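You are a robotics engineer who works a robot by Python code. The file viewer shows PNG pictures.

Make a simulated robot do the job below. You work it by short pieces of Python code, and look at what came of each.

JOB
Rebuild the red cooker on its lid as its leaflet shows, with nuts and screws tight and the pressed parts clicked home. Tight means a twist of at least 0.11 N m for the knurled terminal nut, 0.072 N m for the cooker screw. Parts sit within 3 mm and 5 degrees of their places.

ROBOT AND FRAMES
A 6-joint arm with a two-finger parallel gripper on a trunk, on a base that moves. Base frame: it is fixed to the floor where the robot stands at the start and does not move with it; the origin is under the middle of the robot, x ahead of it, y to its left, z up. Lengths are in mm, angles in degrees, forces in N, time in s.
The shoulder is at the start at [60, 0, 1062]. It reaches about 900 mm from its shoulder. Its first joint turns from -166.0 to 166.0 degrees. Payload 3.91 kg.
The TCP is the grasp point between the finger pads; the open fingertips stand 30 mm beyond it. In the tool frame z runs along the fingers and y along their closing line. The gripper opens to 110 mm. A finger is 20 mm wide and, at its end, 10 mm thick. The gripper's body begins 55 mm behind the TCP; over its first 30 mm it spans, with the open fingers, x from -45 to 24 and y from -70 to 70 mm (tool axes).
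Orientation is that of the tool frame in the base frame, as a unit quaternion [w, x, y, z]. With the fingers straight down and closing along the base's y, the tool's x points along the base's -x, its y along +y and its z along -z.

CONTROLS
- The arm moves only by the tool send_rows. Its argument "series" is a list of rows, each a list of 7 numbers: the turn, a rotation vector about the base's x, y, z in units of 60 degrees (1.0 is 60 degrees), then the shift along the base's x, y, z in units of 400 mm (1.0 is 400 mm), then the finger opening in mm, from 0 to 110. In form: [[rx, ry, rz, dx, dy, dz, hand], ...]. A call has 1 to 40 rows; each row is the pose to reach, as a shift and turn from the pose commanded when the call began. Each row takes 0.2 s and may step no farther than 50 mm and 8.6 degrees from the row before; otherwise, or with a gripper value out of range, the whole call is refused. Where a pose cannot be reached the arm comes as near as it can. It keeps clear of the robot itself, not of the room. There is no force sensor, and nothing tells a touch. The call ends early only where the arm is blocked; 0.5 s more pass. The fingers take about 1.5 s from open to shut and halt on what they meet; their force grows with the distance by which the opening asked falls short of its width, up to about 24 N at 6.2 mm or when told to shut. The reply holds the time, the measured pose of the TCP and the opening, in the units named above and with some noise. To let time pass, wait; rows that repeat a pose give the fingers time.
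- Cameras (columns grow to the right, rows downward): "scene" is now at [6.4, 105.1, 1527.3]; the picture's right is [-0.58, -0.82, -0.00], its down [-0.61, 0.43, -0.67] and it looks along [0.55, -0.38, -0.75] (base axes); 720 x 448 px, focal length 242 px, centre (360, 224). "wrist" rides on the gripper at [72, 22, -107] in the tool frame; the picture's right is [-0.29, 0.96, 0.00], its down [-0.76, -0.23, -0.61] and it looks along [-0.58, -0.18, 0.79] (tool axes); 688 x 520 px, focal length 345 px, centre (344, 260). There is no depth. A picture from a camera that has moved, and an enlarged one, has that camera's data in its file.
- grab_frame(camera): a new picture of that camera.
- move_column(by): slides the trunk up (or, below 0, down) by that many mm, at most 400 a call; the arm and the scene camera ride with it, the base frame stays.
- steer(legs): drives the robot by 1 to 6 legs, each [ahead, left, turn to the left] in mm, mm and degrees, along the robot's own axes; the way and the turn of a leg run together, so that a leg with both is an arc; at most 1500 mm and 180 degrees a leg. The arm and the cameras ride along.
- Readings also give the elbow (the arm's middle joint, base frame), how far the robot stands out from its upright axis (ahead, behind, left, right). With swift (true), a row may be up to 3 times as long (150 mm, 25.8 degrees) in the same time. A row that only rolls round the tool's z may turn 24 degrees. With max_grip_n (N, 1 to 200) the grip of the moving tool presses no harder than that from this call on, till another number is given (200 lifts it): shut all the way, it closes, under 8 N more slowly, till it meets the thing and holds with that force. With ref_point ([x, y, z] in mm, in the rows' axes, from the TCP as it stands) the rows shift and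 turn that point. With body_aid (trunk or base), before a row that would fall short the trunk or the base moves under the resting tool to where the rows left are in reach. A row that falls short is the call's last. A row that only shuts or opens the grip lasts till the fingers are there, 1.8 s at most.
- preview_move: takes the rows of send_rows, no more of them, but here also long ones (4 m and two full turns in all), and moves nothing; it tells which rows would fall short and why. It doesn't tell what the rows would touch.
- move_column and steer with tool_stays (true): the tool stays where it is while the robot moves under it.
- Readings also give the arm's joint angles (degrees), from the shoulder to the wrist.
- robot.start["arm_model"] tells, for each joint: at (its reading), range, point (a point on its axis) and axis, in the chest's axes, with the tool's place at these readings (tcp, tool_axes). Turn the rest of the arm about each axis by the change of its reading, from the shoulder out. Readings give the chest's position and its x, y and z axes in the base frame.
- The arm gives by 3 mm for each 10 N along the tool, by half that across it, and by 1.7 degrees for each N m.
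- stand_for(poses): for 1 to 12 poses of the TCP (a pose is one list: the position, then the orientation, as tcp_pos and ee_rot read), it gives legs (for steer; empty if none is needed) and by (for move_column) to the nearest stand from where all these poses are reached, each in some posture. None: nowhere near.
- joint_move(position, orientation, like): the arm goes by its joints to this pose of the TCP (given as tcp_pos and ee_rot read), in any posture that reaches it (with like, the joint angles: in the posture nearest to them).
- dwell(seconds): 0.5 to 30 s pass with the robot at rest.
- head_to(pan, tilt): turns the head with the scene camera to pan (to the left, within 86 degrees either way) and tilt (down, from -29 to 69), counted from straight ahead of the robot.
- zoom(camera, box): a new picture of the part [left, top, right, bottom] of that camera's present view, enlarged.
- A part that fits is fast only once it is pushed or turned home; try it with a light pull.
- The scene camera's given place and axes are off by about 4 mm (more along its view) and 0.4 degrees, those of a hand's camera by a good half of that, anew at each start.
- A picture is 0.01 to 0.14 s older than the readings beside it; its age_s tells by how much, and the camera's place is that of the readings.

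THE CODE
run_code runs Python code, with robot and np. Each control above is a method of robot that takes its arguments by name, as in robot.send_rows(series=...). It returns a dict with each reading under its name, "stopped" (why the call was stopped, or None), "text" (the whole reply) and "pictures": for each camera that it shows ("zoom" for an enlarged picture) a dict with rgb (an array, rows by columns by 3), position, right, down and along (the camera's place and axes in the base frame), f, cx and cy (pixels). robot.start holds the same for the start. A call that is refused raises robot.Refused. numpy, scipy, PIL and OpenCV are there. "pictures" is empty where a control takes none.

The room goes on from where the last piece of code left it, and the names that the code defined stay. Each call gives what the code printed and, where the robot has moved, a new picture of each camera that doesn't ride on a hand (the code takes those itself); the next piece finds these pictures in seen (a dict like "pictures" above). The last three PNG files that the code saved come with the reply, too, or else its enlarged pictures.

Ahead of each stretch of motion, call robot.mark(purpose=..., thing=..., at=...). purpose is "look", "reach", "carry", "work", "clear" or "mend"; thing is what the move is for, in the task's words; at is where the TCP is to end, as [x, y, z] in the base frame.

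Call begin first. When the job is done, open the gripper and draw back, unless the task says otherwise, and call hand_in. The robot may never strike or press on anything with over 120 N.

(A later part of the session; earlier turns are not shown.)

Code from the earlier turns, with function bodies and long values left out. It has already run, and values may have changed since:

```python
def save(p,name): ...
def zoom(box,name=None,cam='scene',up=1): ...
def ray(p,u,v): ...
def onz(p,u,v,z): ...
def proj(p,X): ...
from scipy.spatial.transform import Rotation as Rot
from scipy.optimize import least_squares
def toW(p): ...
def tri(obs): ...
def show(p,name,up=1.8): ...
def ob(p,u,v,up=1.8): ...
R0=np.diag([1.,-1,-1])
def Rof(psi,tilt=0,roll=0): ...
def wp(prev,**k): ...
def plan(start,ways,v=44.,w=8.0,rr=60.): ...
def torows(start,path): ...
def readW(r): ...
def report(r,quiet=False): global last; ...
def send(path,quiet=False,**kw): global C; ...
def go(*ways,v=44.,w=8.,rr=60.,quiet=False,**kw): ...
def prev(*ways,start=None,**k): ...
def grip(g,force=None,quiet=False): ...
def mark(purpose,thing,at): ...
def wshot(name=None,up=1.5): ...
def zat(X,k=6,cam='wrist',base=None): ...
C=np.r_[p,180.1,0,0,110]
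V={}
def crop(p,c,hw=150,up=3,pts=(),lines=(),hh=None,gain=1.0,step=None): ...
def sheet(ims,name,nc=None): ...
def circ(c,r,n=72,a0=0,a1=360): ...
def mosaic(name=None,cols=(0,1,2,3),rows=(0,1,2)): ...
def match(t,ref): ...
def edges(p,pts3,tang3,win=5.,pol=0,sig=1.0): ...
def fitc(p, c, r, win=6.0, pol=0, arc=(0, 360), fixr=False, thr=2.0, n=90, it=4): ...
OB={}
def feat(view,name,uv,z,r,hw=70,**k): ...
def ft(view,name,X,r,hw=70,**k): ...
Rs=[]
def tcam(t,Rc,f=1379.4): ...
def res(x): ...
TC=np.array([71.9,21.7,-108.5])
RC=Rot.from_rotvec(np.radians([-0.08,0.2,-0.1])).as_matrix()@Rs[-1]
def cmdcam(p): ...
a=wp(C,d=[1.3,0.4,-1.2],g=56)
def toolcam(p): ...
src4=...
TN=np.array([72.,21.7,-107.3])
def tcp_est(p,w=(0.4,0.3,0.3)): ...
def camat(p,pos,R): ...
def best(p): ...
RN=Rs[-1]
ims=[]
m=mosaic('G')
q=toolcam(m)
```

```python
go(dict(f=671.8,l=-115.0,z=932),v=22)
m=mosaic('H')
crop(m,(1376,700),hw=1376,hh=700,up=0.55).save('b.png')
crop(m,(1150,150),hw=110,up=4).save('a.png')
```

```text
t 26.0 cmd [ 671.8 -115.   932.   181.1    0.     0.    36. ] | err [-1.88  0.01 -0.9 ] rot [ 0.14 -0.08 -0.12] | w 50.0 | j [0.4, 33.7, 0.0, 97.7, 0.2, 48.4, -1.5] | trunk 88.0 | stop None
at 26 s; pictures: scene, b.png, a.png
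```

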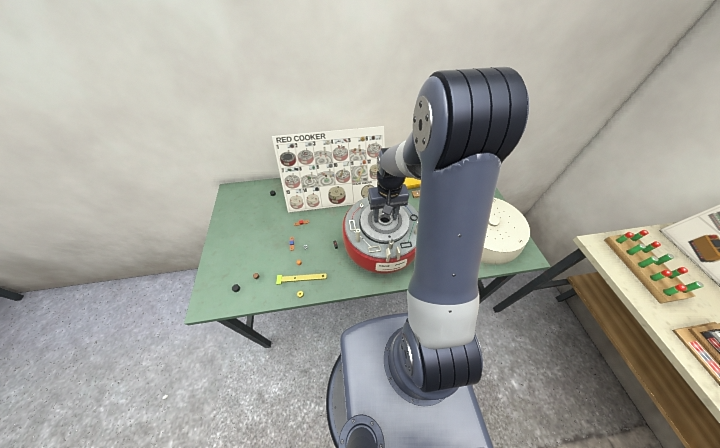

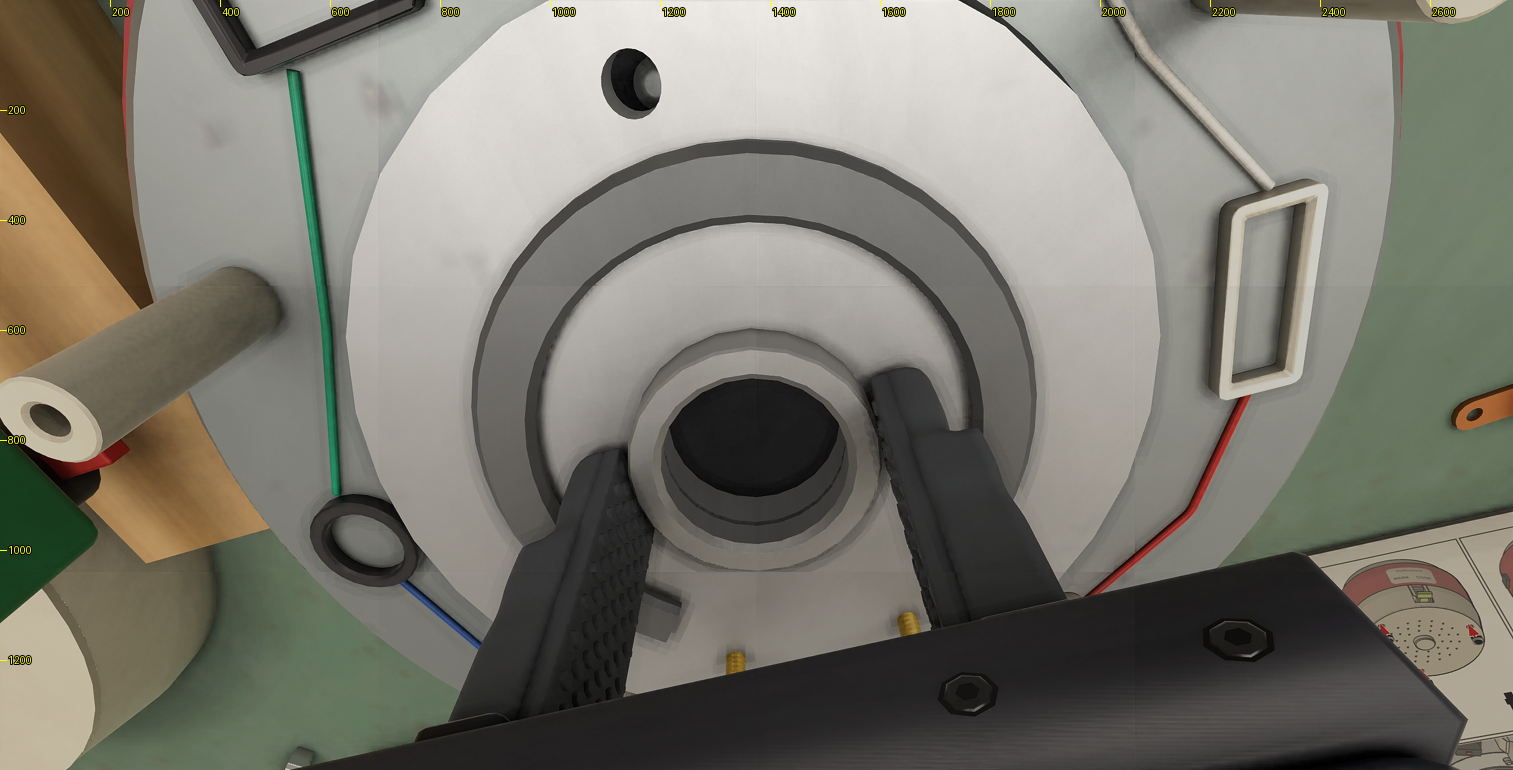

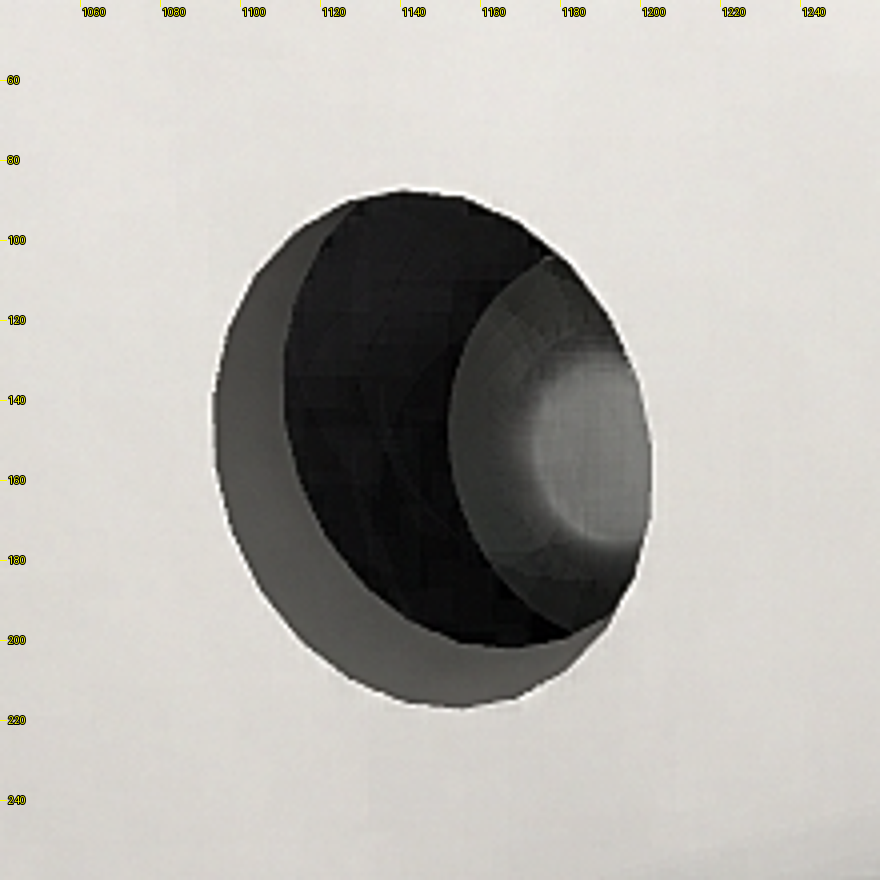

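```python
src5=r'''
MOD={}; EO={}; POSE={}; PO={}
def cam(v):
    p=V[v]
    return camat(p,*POSE[v]) if v in POSE else best(p)
def bodymask(e):   # True where a mosaic pixel is clear of the gripper body
    return e[:,1]<1395-(e[:,0]-476)*0.208-8
def observe(v,name,uv=None,win=None,pol=None,arc=(0,360),fixr=False,thr=2.0,keep=28,hw=None,tol=1.2,quiet=False):
    m=MOD[name]; p=cam(v); c=np.array(m['x'][:3]); r=m['x'][3]
    if uv is not None: c=onz(p,uv[0],uv[1],c[2])
    pol=m.get('pol',0) if pol is None else pol
    c,r2,rms,e=fitc(p,c,r,win=win or m.get('win',8),pol=pol,arc=arc,fixr=fixr,thr=thr,n=120)
    d=cres(p,np.r_[c,r2],e); e=e[(np.abs(d)<tol)&bodymask(e)]
    if len(e)>keep: e=e[np.round(np.linspace(0,len(e)-1,keep)).astype(int)]
    if len(e)>=6: EO[(v,name)]=e
    if not quiet: print(v,name,c,'r %.2f rms %.2f n %d'%(r2,rms,len(e)))
    q=proj(p,circ(c,r2)); hw=hw or int(np.ptp(q,axis=0).max()/2*1.2+15)
    ims.append(crop(p,c,hw=hw,up=170/hw,pts=[c],lines=[(e,0)],step=50 if hw<200 else 400))
def cres(p,x,e):
    o=p['position']; d=p['along']+np.outer((e[:,0]-p['cx'])/p['f'],p['right'])+np.outer((e[:,1]-p['cy'])/p['f'],p['down'])
    X=o+d*((x[2]-o[2])/d[:,2])[:,None]; U=X-x[:3]; U[:,2]=0; U/=np.linalg.norm(U,axis=1)[:,None]
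    Q=x[:3]+x[3]*U; q=proj(p,Q); t=proj(p,Q+0.01*np.stack([U[:,1],-U[:,0],0*U[:,0]],1))-q; t/=np.linalg.norm(t,axis=1)[:,None]
    return (e-q)[:,0]*t[:,1]-(e-q)[:,1]*t[:,0]
def ba(views,free=(),mount=False,sp=0.55,sr=0.12,extra=None,verbose=True):
    global TC,RC
    views=list(views); free=list(free); pri={v:tcp_est(V[v]) for v in views}
    x0=[]
    for v in views:
        pos,R=POSE.get(v,pri[v]); x0+=list(pos-pri[v][0])+list(np.degrees(Rot.from_matrix(R@pri[v][1].T).as_rotvec()))
    for n in free: x0+=list(MOD[n]['x'])
    TC0,RC0=TC.copy(),RC.copy()
    if mount: x0+=[0]*6
    nv=6*len(views)
    def unpack(x):
        global TC,RC
        if mount: TC=TC0+x[-6:-3]; RC=Rot.from_rotvec(np.radians(x[-3:])).as_matrix()@RC0
        ps={v:(pri[v][0]+x[6*i:6*i+3],Rot.from_rotvec(np.radians(x[6*i+3:6*i+6])).as_matrix()@pri[v][1]) for i,v in enumerate(views)}
        mx={n:np.array(MOD[n]['x'],float) for n in MOD}
        for i,n in enumerate(free): mx[n]=x[nv+4*i:nv+4*i+4]
        return ps,mx
    keys=[k for k in EO if k[0] in views]; pkeys=[k for k in PO if k[0] in views]
    def res(x):
        ps,mx=unpack(x); cs={v:camat(V[v],*ps[v]) for v in views}; out=[]
        for k in keys: out.append(cres(cs[k[0]],mx[k[1]],EO[k])/(MOD[k[1]].get('sig',0.3)*np.sqrt(len(EO[k])/4)))
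        for k in pkeys: out.append((proj(cs[k[0]],mx[k[1]][:3])-PO[k])/MOD[k[1]].get('psig',0.8))
        y=x[:nv].reshape(-1,6); out.append((y[:,:3]/sp).ravel()); out.append((y[:,3:]/sr).ravel())
        for n in free: out.append((mx[n]-np.array(MOD[n]['x']))/10)
        if mount:
            out.append((TC-np.array([71.9,21.7,-108.7]))/0.7); out.append(np.degrees(Rot.from_matrix(RC@RN.T).as_rotvec())/0.25)
        if extra: out.append(np.array(extra(mx),float))
        return np.concatenate(out)
    s=least_squares(res,np.array(x0,float),loss='soft_l1',f_scale=2.5,x_scale='jac')
    ps,mx=unpack(s.x); POSE.update(ps); sd=np.sqrt(np.abs(np.diag(np.linalg.pinv(s.jac.T@s.jac))))
    for n in free: MOD[n]['x']=mx[n].copy()
    if verbose:
        for i,v in enumerate(views):
            c=V[v]['C']; print(v,'tcp',ps[v][0],'true-cmd',ps[v][0]-c[:3],'rot',np.degrees(Rot.from_matrix(ps[v][1]@Rof(*c[3:6]).T).as_rotvec()),'sd',sd[6*i:6*i+3],
              ' '.join('%s %.1f'%(k[1],np.sqrt(np.mean(cres(cam(v),mx[k[1]],EO[k])**2))) for k in keys if k[0]==v),' '.join('%s %.1f'%(k[1],np.linalg.norm(proj(cam(v),mx[k[1]][:3])-PO[k])) for k in pkeys if k[0]==v))
        for i,n in enumerate(free): print(n,mx[n],sd[nv+4*i:nv+4*i+4])
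        if mount: print('mount',TC,np.degrees(Rot.from_matrix(RC@RN.T).as_rotvec()),sd[-6:])
'''
exec(src5)
MOD.update(postR=dict(x=[618.2,-210.8,934,2.65],pol=1),postL=dict(x=[615.2,-20.5,934,2.65],pol=1),postB=dict(x=[782,-113,934,2.65],pol=1),
 peg=dict(x=[605.7,-115.6,882.5,2.1],pol=-1,win=4,sig=0.7),pivot=dict(x=[575.7,-116.3,926,1.9],pol=-1,win=4,sig=0.7),
 well=dict(x=[671.6,-115.4,880,82.6],pol=1,win=6,sig=0.5),deck=dict(x=[671.6,-115.4,880,128],win=6,sig=0.6))
ims=[]
for v,n in OB:
    if n in MOD and v in 'AB' : observe(v,n,OB[(v,n)])
for v in 'AB': observe(v,'well');observe(v,'deck',pol=-1)
observe('G','postR',(445,543));observe('H','postR',(92,762))
observe('G','deck',pol=-1,win=8);observe('H','deck',pol=-1,win=10)
observe('H','peg',(1192,152),arc=(-130,60),fixr=True)
sheet(ims,'a.png',4)
```

```text
A postR [ 618.94 -210.87  934.  ] r 2.67 rms 0.01 n 28
A postL [615.39 -19.97 934.  ] r 2.64 rms 0.01 n 28
A postB [ 782.45 -112.53  934.  ] r 2.64 rms 0.01 n 28
A peg [ 605.6  -115.79  882.5 ] r 2.32 rms 0.36 n 28
A pivot [ 575.74 -116.33  926.  ] r 1.85 rms 0.28 n 28
B postB [ 783.   -112.15  934.  ] r 2.68 rms 0.07 n 28
B peg [ 605.74 -115.56  882.5 ] r 2.12 rms 0.36 n 28
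B pivot [ 575.65 -116.25  926.  ] r 1.94 rms 0.40 n 28
A well [ 671.68 -115.11  880.  ] r 82.59 rms 0.37 n 28
A deck [ 671.69 -115.12  880.  ] r 127.76 rms 0.36 n 28
B well [ 672.19 -114.92  880.  ] r 82.82 rms 0.36 n 28
B deck [ 672.16 -115.12  880.  ] r 128.10 rms 0.36 n 28
G postR [ 618.39 -211.93  934.  ] r 2.70 rms 0.01 n 28
H postR [ 619.12 -211.66  934.  ] r 2.72 rms 0.04 n 28
G deck [ 671.82 -114.6   880.  ] r 128.49 rms 1.17 n 22
H deck [ 670.49 -113.08  880.  ] r 128.99 rms 0.65 n 28
H peg [ 605.83 -114.54  882.5 ] r 2.10 rms 0.39 n 28
at 26 s; pictures: a.png
```

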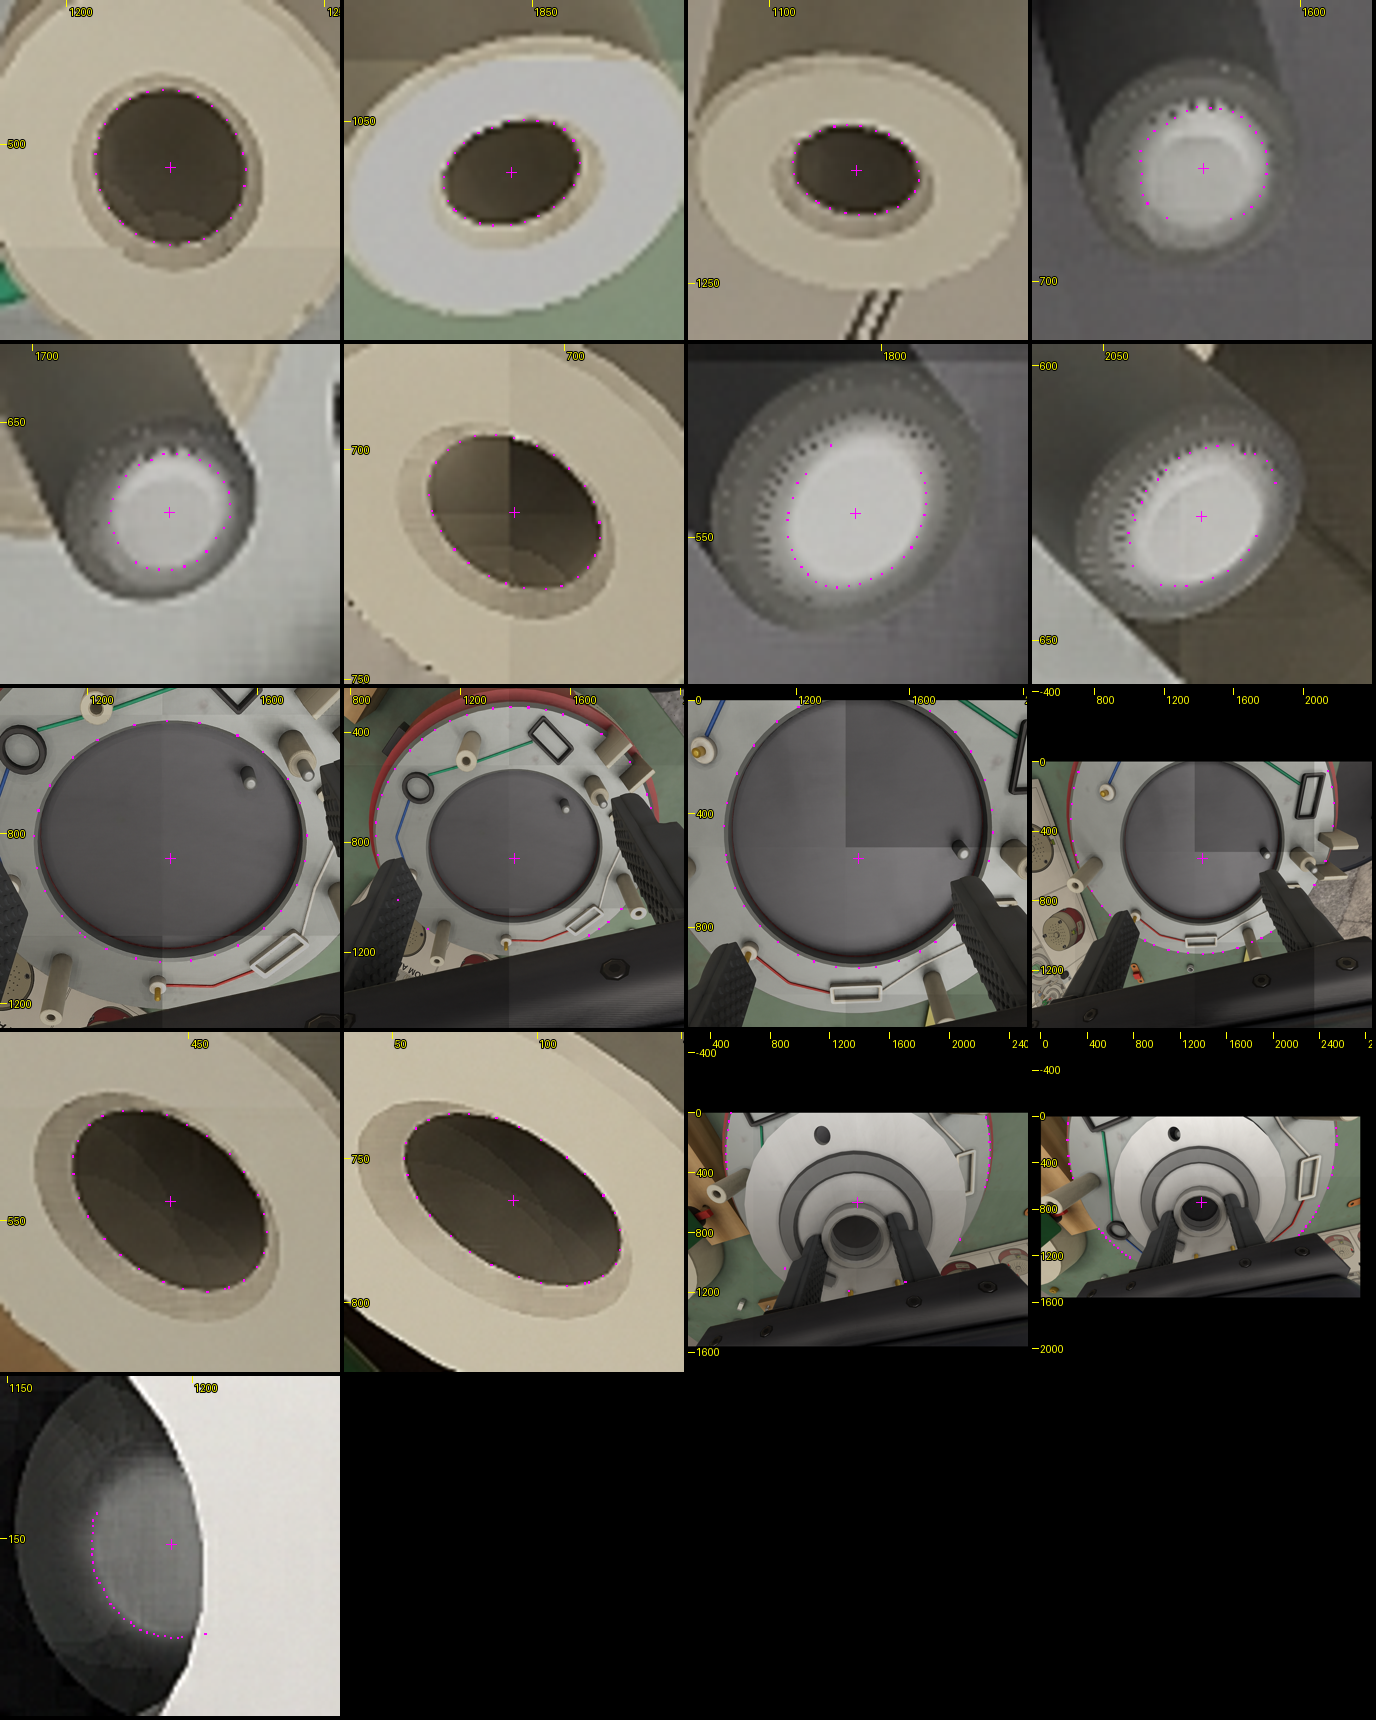

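```python
def struct(mx):
    w=mx['well']; o=[]
    o+=list((mx['deck'][:3]-w[:3])/0.05)
    ps=[mx[n] for n in('postL','postR','postB')]
    o+=[(ps[0][2]-ps[1][2])/0.05,(ps[0][2]-ps[2][2])/0.05,(ps[0][3]-ps[1][3])/0.02,(ps[0][3]-ps[2][3])/0.02]
    o+=list((np.mean(ps,0)[:2]-w[:2])/0.05)
    d=[np.linalg.norm(p[:2]-w[:2]) for p in ps]; o+=[(d[0]-d[1])/0.05,(d[0]-d[2])/0.05]
    ax=ps[2][:2]-w[:2]; ax=ax/np.linalg.norm(ax)
    for n in('peg','pivot'): e=mx[n][:2]-w[:2]; o.append((ax[0]*e[1]-ax[1]*e[0])/0.05)
    return o
EO.pop(('G','deck'))
ba('ABGH',free=list(MOD),extra=struct,verbose=False)
ims=[]
observe('G','deck',pol=-1,win=4);observe('H','deck',pol=-1,win=4)
ba('ABGH',free=list(MOD),extra=struct,mount=True)
w=MOD['well']['x']
for n in MOD: e=MOD[n]['x'][:3]-w[:3]; print(n,'r %.2f ang %.2f dz %.2f'%(np.hypot(*e[:2]),np.degrees(np.arctan2(e[1],e[0])),e[2]))
p=cam('H')
for dz in (31.5,33):
    z=p['tcp'][2]-dz
    cc,r,rms,_=fitc(p,[671,-115,z],80,win=30); h,hr,_,_=fitc(p,onz(p,1148,152,z),4.7,win=8); print(dz,cc,r,h,hr,np.linalg.norm(h-cc))
sheet(ims,'a.png',4)
```

```text
G deck [ 671.5  -113.87  881.04] r 127.44 rms 0.42 n 27
H deck [ 671.73 -114.04  881.04] r 127.95 rms 0.79 n 25
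A tcp [ 599.96 -189.78 1085.44] true-cmd [-0.04  0.22  0.44] rot [-0.09  0.2   0.09] sd [0.43 0.43 0.45] postR 0.1 postL 0.1 postB 0.2 peg 1.0 pivot 0.4 well 0.5 deck 0.5 
B tcp [ 680.44 -120.29 1020.34] true-cmd [ 0.44 -0.29  0.34] rot [-0.17  0.14  0.13] sd [0.48 0.46 0.31] postB 0.1 peg 0.9 pivot 0.5 well 0.3 deck 0.5 
G tcp [ 671.1  -115.32  985.81] true-cmd [-0.4  -0.02  0.81] rot [-0.04  0.07 -0.05] sd [0.39 0.53 0.31] postR 0.3 deck 0.9 
H tcp [ 670.81 -116.07  931.35] true-cmd [-0.99 -1.07 -0.65] rot [ 0.18 -0.62  0.13] sd [0.38 0.51 0.39] postR 0.3 deck 1.3 peg 0.9 
postR [ 619.01 -209.89  936.58    2.66] [0.5  0.5  0.97 0.01]
postL [616.06 -19.79 936.64   2.66] [0.61 0.67 0.98 0.02]
postB [ 782.29 -112.08  936.71    2.65] [0.66 0.66 0.98 0.02]
peg [ 606.57 -115.18  885.76    2.25] [0.46 0.48 1.12 0.05]
pivot [ 576.45 -115.71  928.26    1.9 ] [0.51 0.53 1.01 0.04]
well [ 672.44 -114.01  882.58   82.4 ] [0.44 0.46 1.12 0.31]
deck [ 672.37 -113.99  882.61  127.44] [0.45 0.47 1.12 0.48]
mount [  72.27   21.87 -108.66] [ 0.03 -0.23 -0.08] [0.49 0.48 0.69 0.07 0.09 0.2 ]
postR r 109.76 ang -119.13 dz 54.00
postL r 109.79 ang 120.90 dz 54.06
postB r 109.87 ang 1.01 dz 54.13
peg r 65.88 ang -178.98 dz 3.18
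pivot r 96.00 ang -178.99 dz 45.68
well r 0.00 ang 0.00 dz 0.00
deck r 0.07 ang 167.19 dz 0.03
31.5 [ 671.41 -116.22  899.85] 80.0211928924168 [ 604.94 -117.46  899.85] 4.649451693582913 66.48041139568406
33 [ 672.2  -116.42  898.35] 80.87558307333043 [ 605.02 -117.69  898.35] 4.69975921858901 67.18258575553745
at 26 s; pictures: a.png
```

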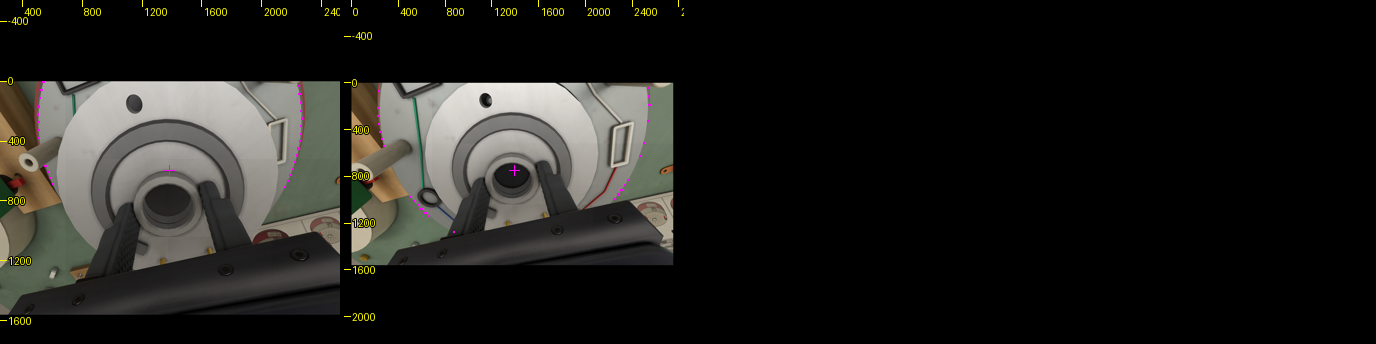

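```python
MOD['deck']['sig']=1.0;MOD['well']['sig']=0.7
go(dict(d=[1.1,1.9,-2],r=1),dict(z=927.5),v=4)
m=mosaic('I')
ims=[]
observe('I','postR',win=14);observe('I','deck',pol=-1,win=12,tol=3);observe('I','peg',win=12,arc=(-150,150),fixr=True)
ba('I')
p=cam('I');z=p['tcp'][2]-31.5
cc,r,rms,_=fitc(p,[672,-114,z],80,win=30); h,hr,_,_=fitc(p,onz(p,1148,152,z),4.7,win=8); print(cc-MOD['well']['x'][:3],r,h-MOD['peg']['x'][:3])
ims.append(crop(m,(1150,150),hw=85,up=2))
sheet(ims,'a.png',4)
```

```text
t 27.0 cmd [ 672.9 -113.1  927.5  181.1    0.     0.    36. ] | err [-0.17 -0.13 -0.6 ] rot [ 0.14 -0.08 -0.12] | w 50.0 | j [0.0, 34.4, 0.0, 97.6, 0.3, 47.9, -1.1] | trunk 88.0 | stop None
I postR [ 619.52 -211.14  936.58] r 2.61 rms 0.34 n 28
I deck [ 672.96 -115.11  882.61] r 127.06 rms 0.63 n 28
I peg [ 606.53 -115.81  885.76] r 2.25 rms 1.20 n 28
I tcp [ 672.76 -113.03  926.99] true-cmd [-0.14  0.07 -0.51] rot [ 0.44 -0.19 -0.1 ] sd [0.07 0.08 0.06] postR 0.5 deck 6.0 peg 1.1 
[ 0.51  1.1  12.9 ] 79.93364594032961 [0.1  1.1  9.73]
at 27 s; pictures: scene, a.png
```

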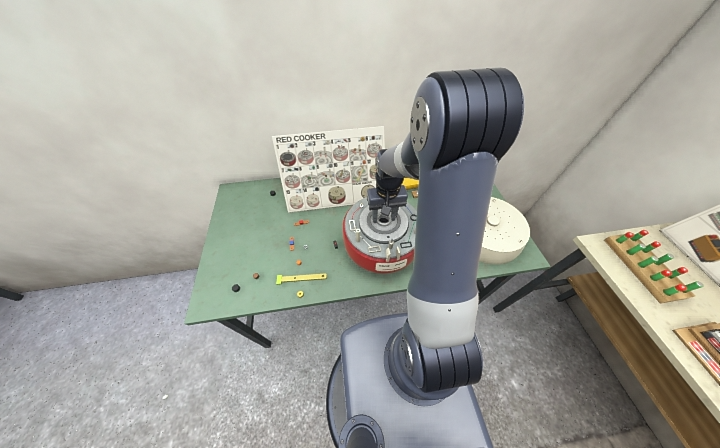

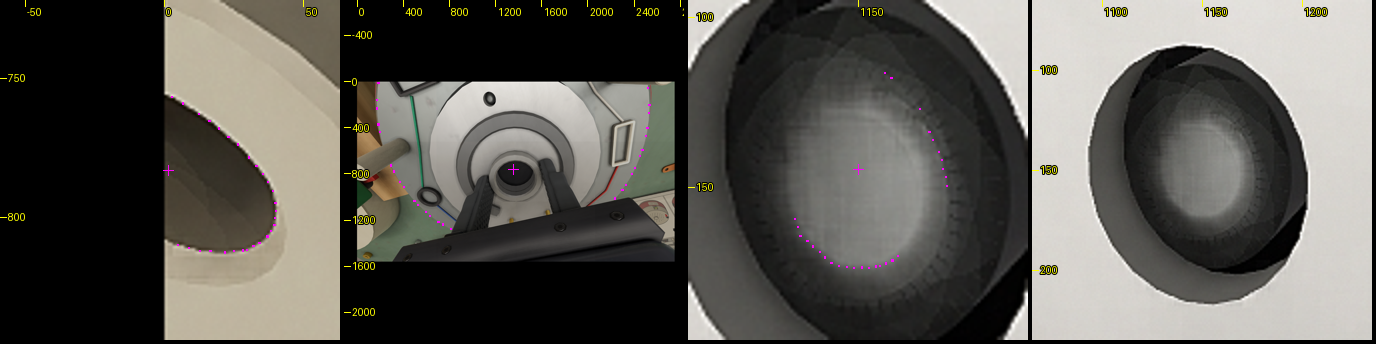

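```python
for v in 'GHI':
    e=EO[(v,'deck')]; print(v); print(np.c_[e,cres(cam(v),MOD['deck']['x'],e)].T.round(0)[0]); print(e[:,1].round(0)); print(cres(cam(v),MOD['deck']['x'],e).round(1))
p=cam('I'); d=MOD['deck']['x']
sheet([crop(p,q,60,2.8,lines=[(circ(d[:3],d[3],1440),0)]) for q in circ(d[:3],d[3],36) if 0<proj(p,q)[1]<1300 and 0<proj(p,q)[0]<2752][:16],'a.png',4)
```

```text
G
[2155. 2174. 2192. 2208. 2222. 2236. 2246. 2255. 2261. 2265. 2267. 2264. 2260. 2253. 2242.  542.  528.  518.  512.  507.  508.  509.  514.  555.  570.  587.
  604.]
[706. 667. 627. 585. 541. 496. 450. 402. 352. 301. 249. 196. 142.  88.  33.   3.  58. 113. 168. 222. 275. 326. 377. 564. 607. 648. 688.]
[-0.7 -1.1 -0.7 -0.8 -1.1 -0.2 -0.7 -0.1 -0.1 -0.2  0.7 -0.1  0.6  0.8  0.8 -1.2 -0.8 -0.9 -1.4 -0.5 -1.5 -1.1 -1.1 -1.1 -0.9 -1.2 -0.5]
H
[2250. 2280. 2310. 2339. 2368. 2466. 2504. 2540. 2549. 2547. 2541.  235.  229.  231.  239.  248.  261.  277.  503.  535.  567.  600.  632.  666.  879.]
[ 993.  955.  915.  873.  829.  629.  515.  326.  189.  118.   45.   73.  217.  287.  354.  419.  482.  542.  975. 1011. 1047. 1079. 1111. 1140. 1275.]
[ 1.   0.5 -0.5 -0.8 -0.1 -0.1  0.3  0.   0.5  0.7  1.2  3.8  2.3  3.1  1.4  1.2  1.3  0.6 -0.4 -0.6  0.3  0.3  1.3  1.5 -0.4]
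I
[2238. 2300. 2330. 2383. 2409. 2454. 2473. 2506. 2517. 2531. 2534. 2523.  186.  173.  174.  186.  197.  293.  319.  374.  404.  498.  531.  600.  635.  706.
  742.  815.]
[1014.  936.  894.  801.  752.  646.  589.  469.  405.  270.  199.   52.   12.  162.  234.  372.  437.  728.  778.  872.  915. 1033. 1068. 1132. 1161. 1214.
 1237. 1280.]
[  2.3   2.1   2.   -0.6  -1.   -1.6  -3.   -3.7  -4.8  -6.6  -6.4  -8.9 -13.5 -11.3 -11.3  -9.9  -9.2  -6.6  -5.9  -5.1  -5.8  -3.8  -3.   -2.6  -2.1  -1.3
  -1.3  -0.6]
at 27 s; pictures: a.png
```

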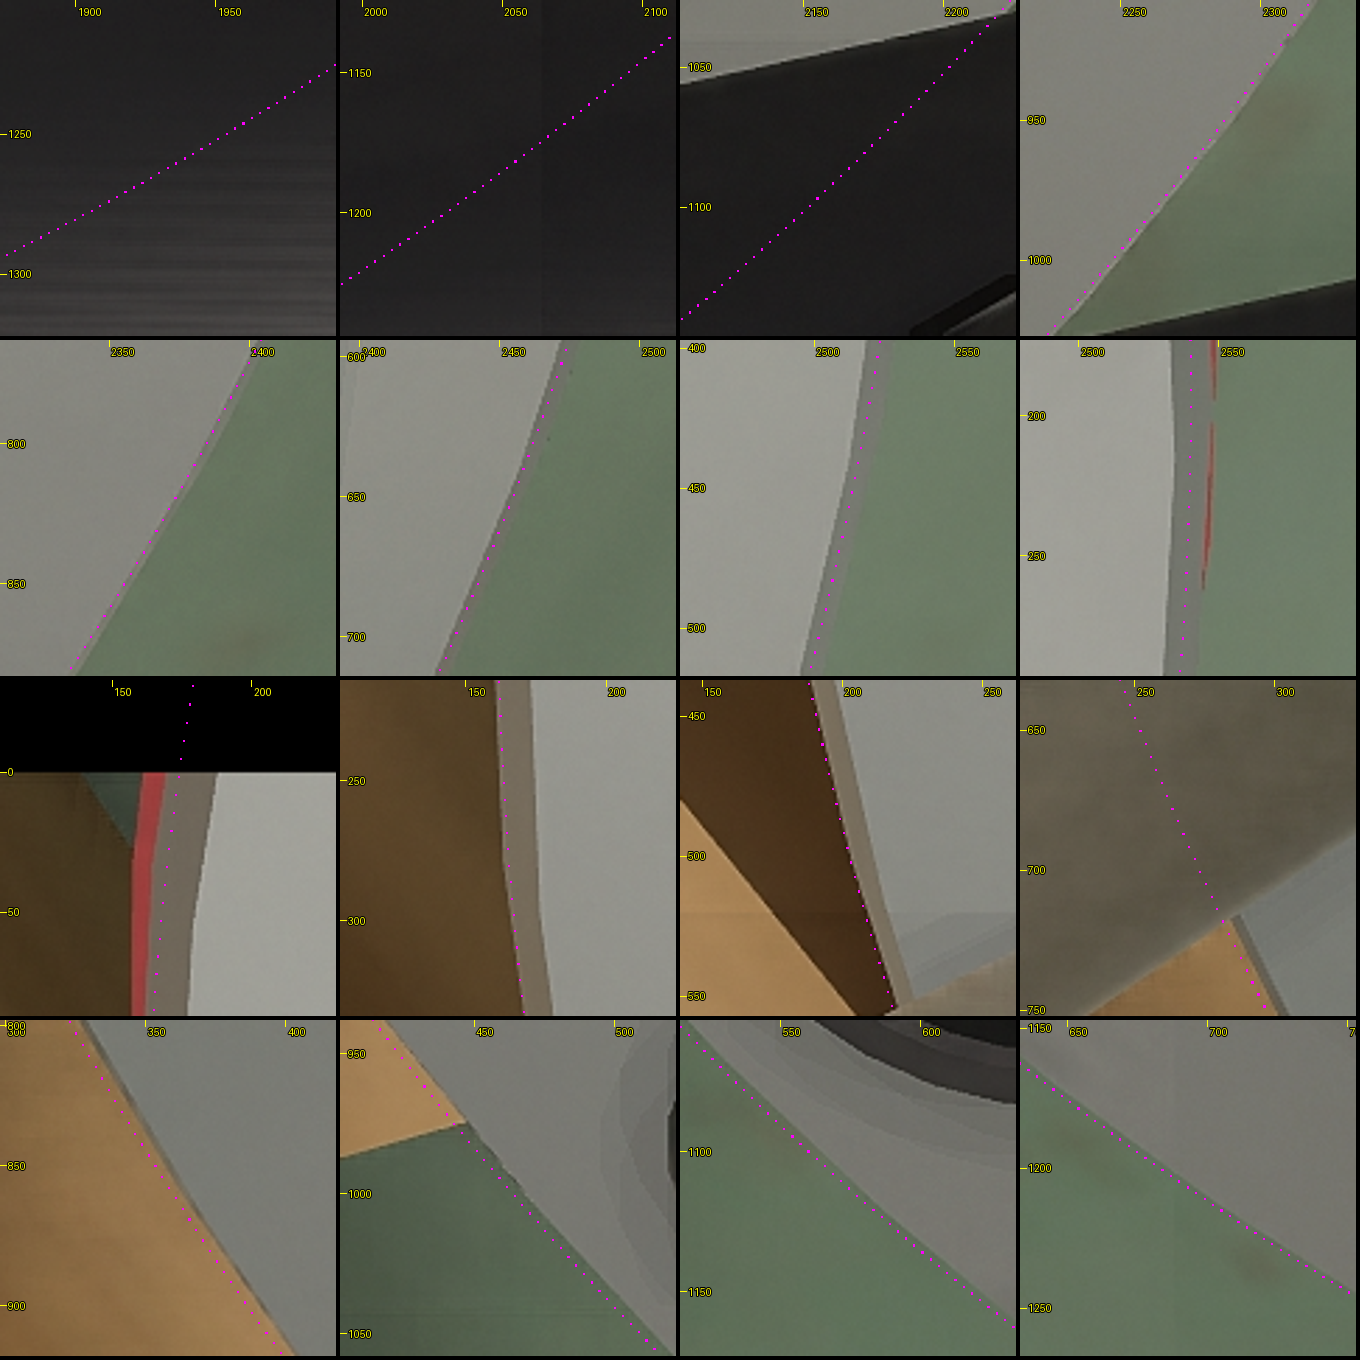

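```python
TC=np.array([71.9,21.7,-108.5]); RC=Rot.from_rotvec(np.radians([-0.08,0.2,-0.1])).as_matrix()@RN
POSE.clear(); EO.pop(('H','deck'));EO.pop(('I','peg'))
ba('ABGHI',free=list(MOD),extra=struct,verbose=False)
ims=[]
observe('H','deck',pol=-1,win=4,tol=3);observe('I','peg',win=6,arc=(-180,180),tol=2)
ba('ABGHI',free=list(MOD),extra=struct,mount=True)
w=MOD['well']['x']
for n in MOD: e=MOD[n]['x'][:3]-w[:3]; print(n,'r %.2f ang %.2f dz %.2f'%(np.hypot(*e[:2]),np.degrees(np.arctan2(e[1],e[0])),e[2]))
for v in 'HI':
  p=cam(v)
  for dz in (31.5,32.5):
    z=p['tcp'][2]-dz
    cc,r,rms,_=fitc(p,[671,-115,z],80,win=30); h,hr,_,_=fitc(p,onz(p,1148,152,z),4.7,win=8); print(v,dz,cc-w[:3],r,h-MOD['peg']['x'][:3],hr,np.linalg.norm(h-cc))
```

```text
H deck [ 671.54 -114.56  880.69] r 127.63 rms 0.38 n 28
I peg [ 605.97 -115.49  883.92] r 1.91 rms 0.71 n 28
A tcp [ 600.19 -189.7  1085.96] true-cmd [0.19 0.3  0.96] rot [-0.07  0.18  0.12] sd [0.41 0.42 0.43] postR 0.1 postL 0.1 postB 0.1 peg 1.4 pivot 0.4 well 0.2 deck 0.3 
B tcp [ 680.28 -120.28 1020.09] true-cmd [ 0.28 -0.28  0.09] rot [-0.11  0.15  0.13] sd [0.46 0.46 0.29] postB 0.1 peg 1.0 pivot 0.6 well 0.3 deck 0.4 
G tcp [ 671.31 -116.48  985.51] true-cmd [-0.19 -1.18  0.51] rot [ 0.15 -0.08 -0.01] sd [0.35 0.37 0.27] postR 0.1 deck 0.3 
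H tcp [ 670.91 -115.86  931.48] true-cmd [-0.89 -0.86 -0.52] rot [ 0.07 -0.07  0.01] sd [0.32 0.36 0.31] postR 0.2 peg 0.3 deck 0.5 
I tcp [ 672.47 -112.61  926.96] true-cmd [-0.43  0.49 -0.54] rot [ 0.06 -0.03  0.02] sd [0.32 0.36 0.32] postR 0.4 deck 0.5 peg 1.0 
postR [ 618.89 -210.25  936.54    2.66] [0.47 0.46 0.89 0.01]
postL [615.95 -20.25 936.54   2.65] [0.58 0.59 0.89 0.02]
postB [ 781.96 -112.69  936.55    2.65] [0.56 0.59 0.89 0.02]
peg [ 606.24 -115.37  884.84    1.97] [0.42 0.43 1.02 0.03]
pivot [ 576.34 -115.9   927.77    1.9 ] [0.47 0.49 0.93 0.04]
well [ 672.26 -114.4   881.65   82.5 ] [0.39 0.4  1.01 0.27]
deck [ 672.25 -114.39  881.65  127.55] [0.39 0.4  1.01 0.42]
mount [  72.     21.73 -108.67] [-0.05 -0.03 -0.02] [0.46 0.45 0.69 0.07 0.08 0.19]
postR r 109.71 ang -119.11 dz 54.89
postL r 109.70 ang 120.89 dz 54.89
postB r 109.71 ang 0.89 dz 54.90
peg r 66.03 ang -179.16 dz 3.19
pivot r 95.94 ang -179.10 dz 46.12
well r 0.00 ang 0.00 dz 0.00
deck r 0.01 ang 175.55 dz 0.00
H 31.5 [-1.78 -1.74 18.33] 79.7706667656992 [-1.73 -1.85 15.14] 4.667513639357324 65.98359807514397
H 32.5 [-1.25 -1.88 17.33] 80.33852422287079 [-1.69 -2.01 14.14] 4.700652183353539 66.466430054788
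I 31.5 [-0.25  1.5  13.81] 79.7710223464085 [-0.19  1.37 10.61] 4.667871451204281 65.97118687453978
I 32.5 [ 0.25  1.35 12.81] 80.33356935577112 [-0.15  1.22  9.61] 4.701152567071469 66.4330198543917
at 27 s; pictures: none, as the robot has not moved
```

```python
go(dict(d=[0.1,-1.1,-1],r=1),dict(z=920),v=4)
def platecheck(v):
    global ims
    m=mosaic(v); ims=[]
    observe(v,'deck',pol=-1,win=14,tol=3);observe(v,'peg',win=12,arc=(-180,180),tol=2)
    ba([v]); observe(v,'deck',pol=-1,win=4,tol=3); ba([v])
    p=cam(v);z=p['tcp'][2]-31.9
    cc,r,rms,_=fitc(p,[672,-114,z],80,win=30); h,hr,_,_=fitc(p,onz(p,1148,152,z),4.7,win=8); print(cc-MOD['well']['x'][:3],r,h-MOD['peg']['x'][:3])
    sheet(ims,'a.png',4); crop(m,(1376,700),hw=1376,hh=700,up=0.55).save('b.png')
platecheck('J')
```

```text
t 28.2 cmd [ 673.  -114.2  920.   181.1    0.     0.    36. ] | err [-0.22  0.21 -2.8 ] rot [ 0.14 -0.08 -0.12] | w 50.0 | j [0.1, 35.4, 0.0, 97.7, 0.3, 46.7, -1.3] | trunk 88.0 | stop None
J deck [ 671.44 -114.36  881.65] r 127.16 rms 0.43 n 28
J peg [ 605.71 -115.13  884.84] r 2.17 rms 0.60 n 28
J tcp [ 673.23 -114.12  919.16] true-cmd [ 0.23  0.08 -0.84] rot [ 0.17 -0.03  0.03] sd [0.07 0.15 0.08] deck 0.7 peg 2.7 
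J deck [ 672.23 -114.4   881.65] r 127.51 rms 0.38 n 28
J tcp [ 673.23 -114.12  919.19] true-cmd [ 0.23  0.08 -0.81] rot [ 0.17 -0.04  0.03] sd [0.07 0.15 0.08] deck 0.4 peg 2.7 
[-0.1  -0.    5.64] 79.94962407256237 [ 0.55 -0.49  2.45]
at 28 s; pictures: scene, a.png, b.png
```

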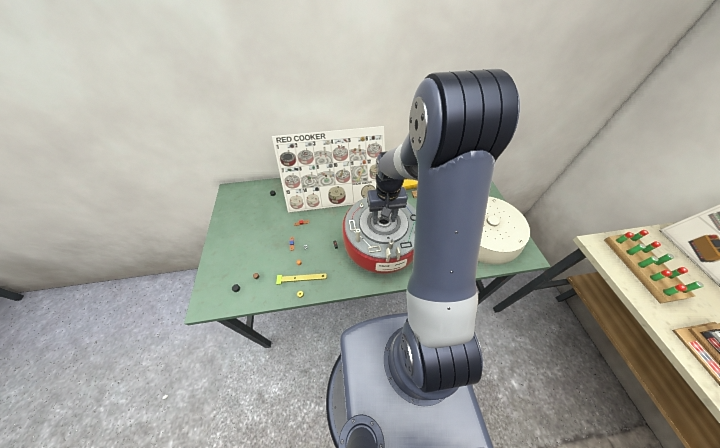

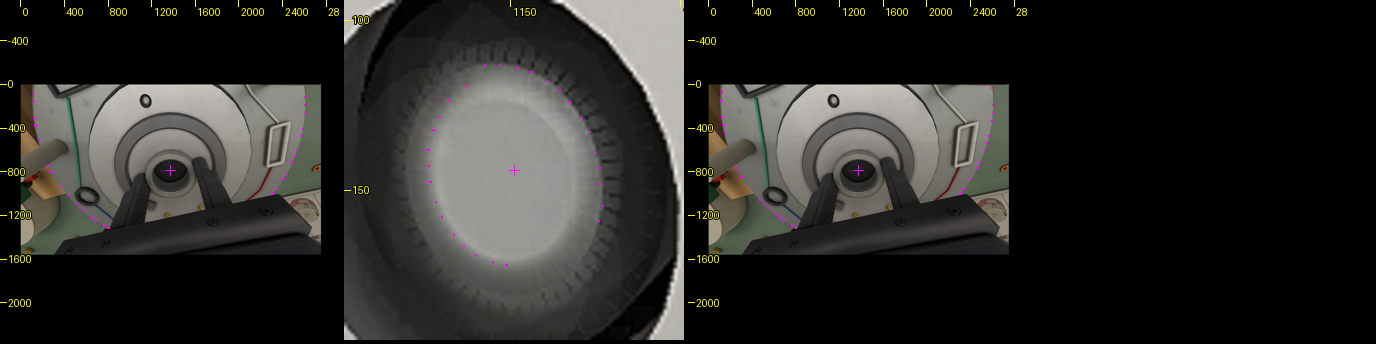

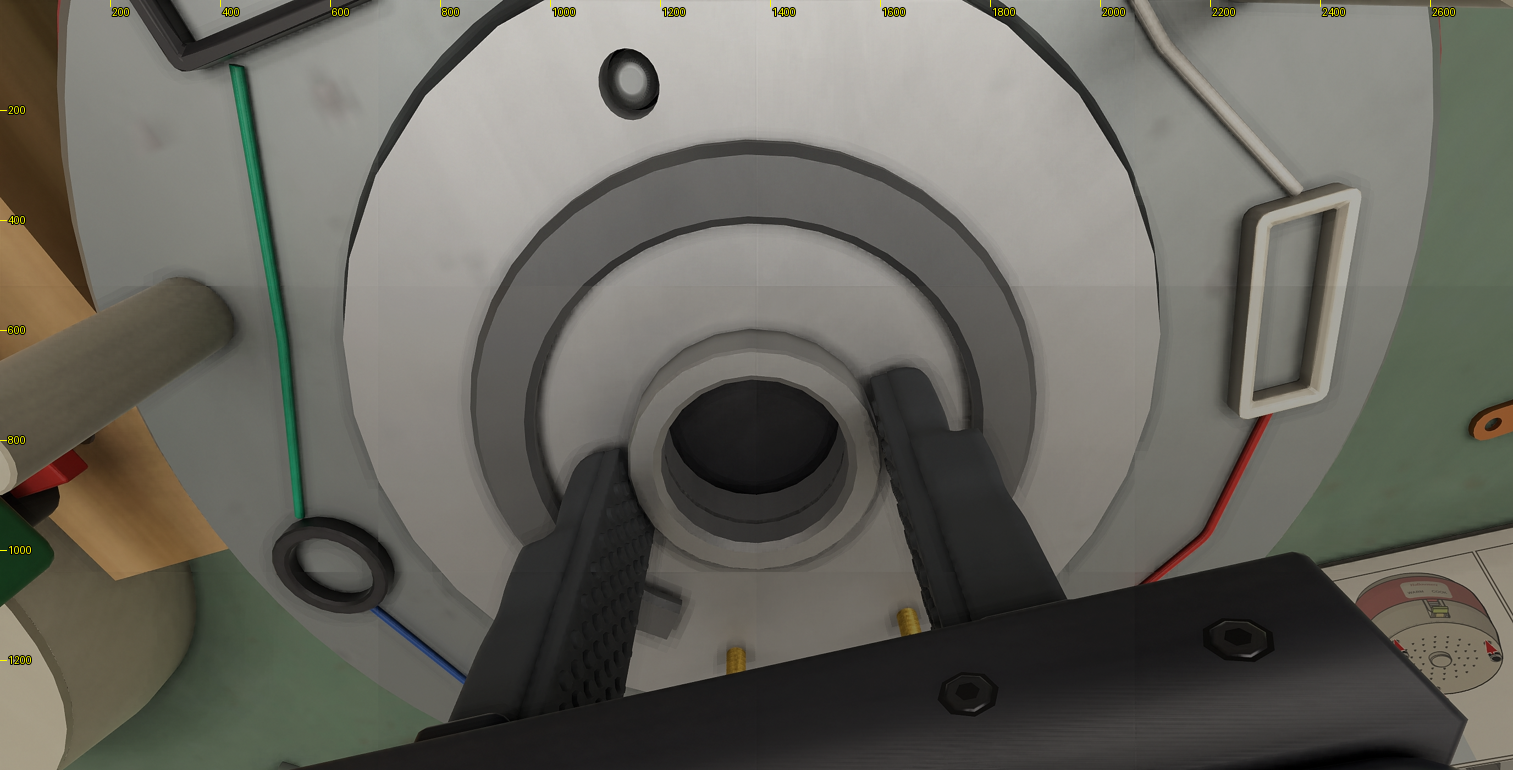

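```python
go(dict(z=912),v=4)
platecheck('K')
```

```text
t 29.2 cmd [ 673.  -114.2  912.   181.1    0.     0.    36. ] | err [1.56 0.67 1.9 ] rot [ 0.11  0.03 -0.12] | w 50.0 | j [0.1, 36.3, 0.0, 97.8, 0.3, 45.8, -1.2] | trunk 88.0 | stop None
K deck [ 672.01 -114.52  881.65] r 127.45 rms 0.60 n 28
K peg [ 605.98 -115.45  884.84] r 2.01 rms 0.92 n 28
K tcp [ 673.34 -113.6   912.81] true-cmd [0.34 0.6  0.81] rot [ 0.08  0.01 -0.04] sd [0.05 0.14 0.07] deck 0.5 peg 0.9 
K deck [ 672.29 -114.41  881.65] r 127.54 rms 0.40 n 28
K tcp [ 673.34 -113.6   912.82] true-cmd [0.34 0.6  0.82] rot [ 0.08  0.01 -0.04] sd [0.05 0.14 0.07] deck 0.5 peg 0.9 
[-0.03  0.4  -0.73] 79.96432760921942 [ 0.62  0.04 -3.93]
at 29 s; pictures: scene, a.png, b.png
```

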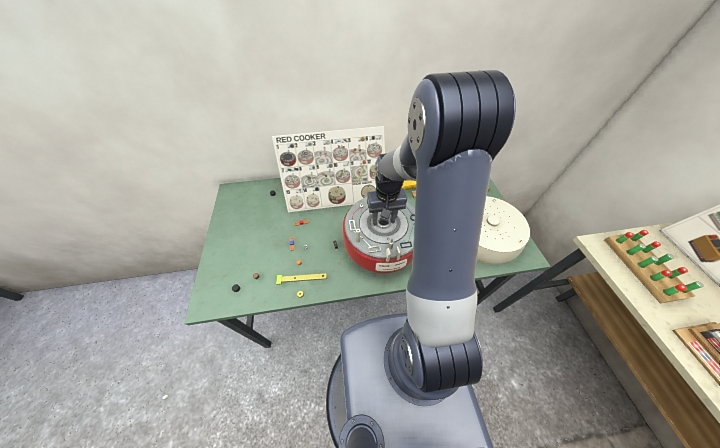

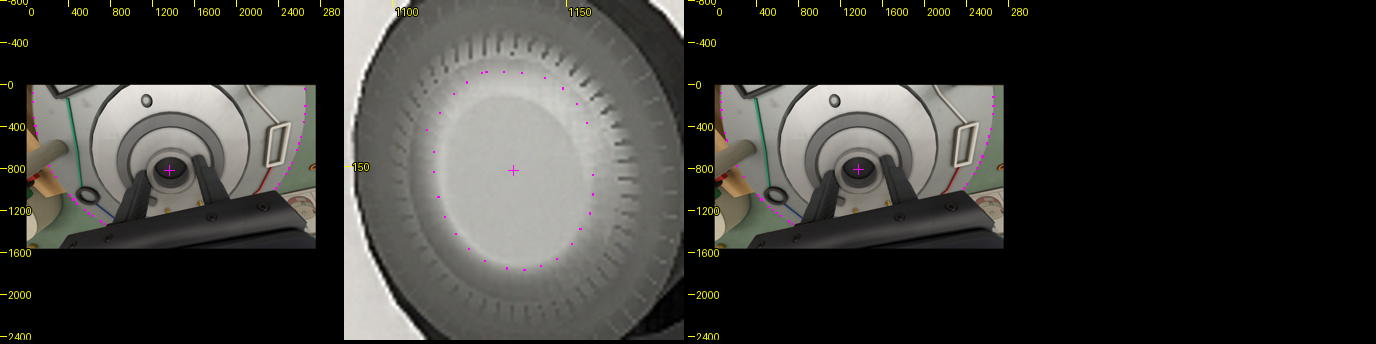

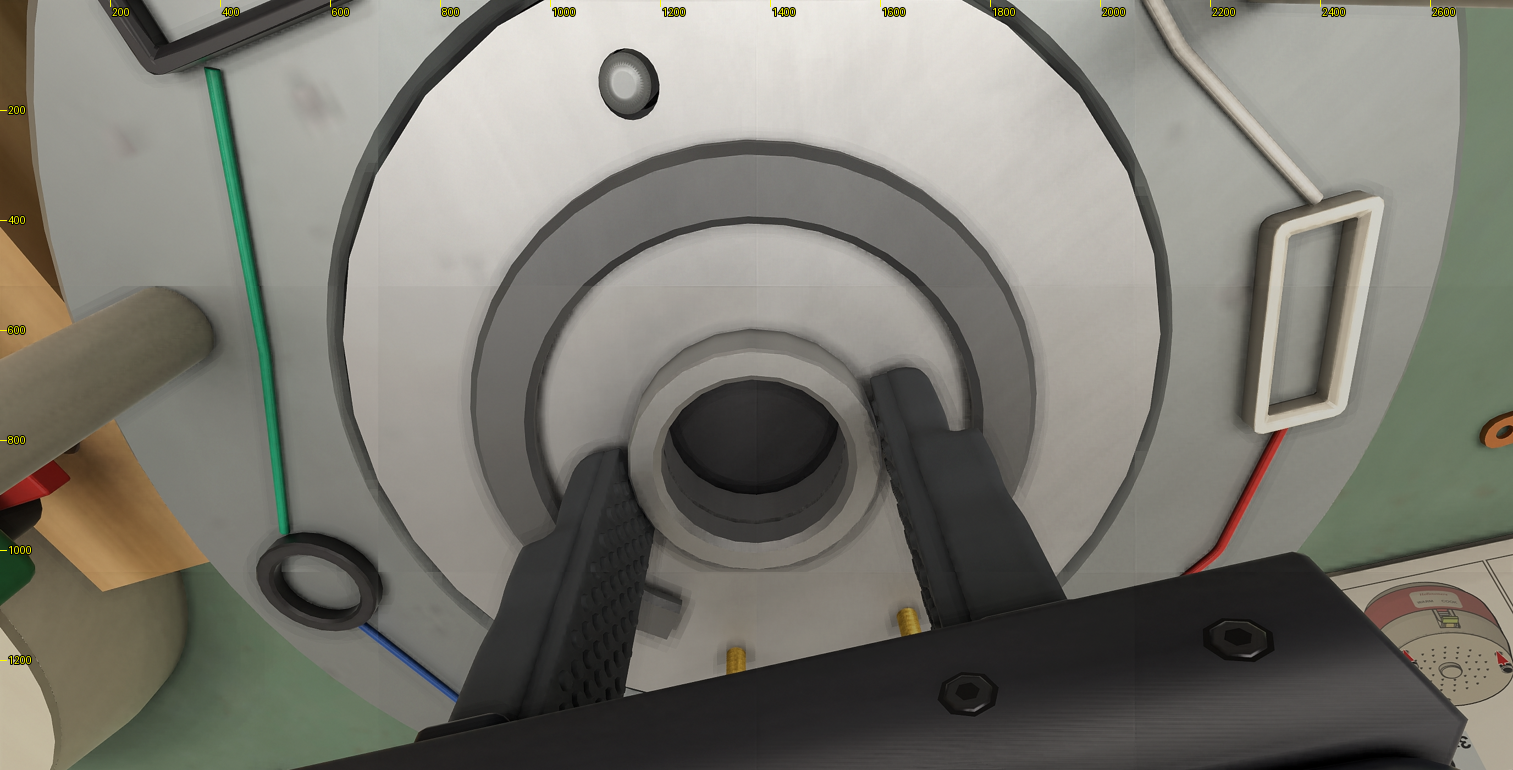

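```python
go(dict(z=908.5),v=4)
platecheck('L')
```

```text
t 29.9 cmd [ 673.  -114.2  908.5  181.1    0.     0.    36. ] | err [-1.43 -0.29  1.8 ] rot [ 0.17 -0.19 -0.12] | w 50.0 | j [0.2, 36.4, 0.0, 98.2, 0.4, 45.2, -1.4] | trunk 88.0 | stop None
L deck [ 671.61 -114.7   881.65] r 126.58 rms 0.64 n 28
L peg [ 605.92 -115.34  884.84] r 2.27 rms 1.18 n 28
L tcp [ 672.38 -114.36  910.52] true-cmd [-0.62 -0.16  2.02] rot [ 0.22 -0.02 -0.01] sd [0.07 0.15 0.07] deck 0.7 peg 4.0 
L deck [ 672.36 -114.43  881.65] r 127.55 rms 0.44 n 28
L tcp [ 672.37 -114.36  910.52] true-cmd [-0.63 -0.16  2.02] rot [ 0.22 -0.02 -0.01] sd [0.07 0.15 0.07] deck 0.7 peg 4.0 
[-0.06 -0.05 -3.03] 79.95753905777772 [-0.24 -0.32 -6.22]
at 30 s; pictures: scene, a.png, b.png
```

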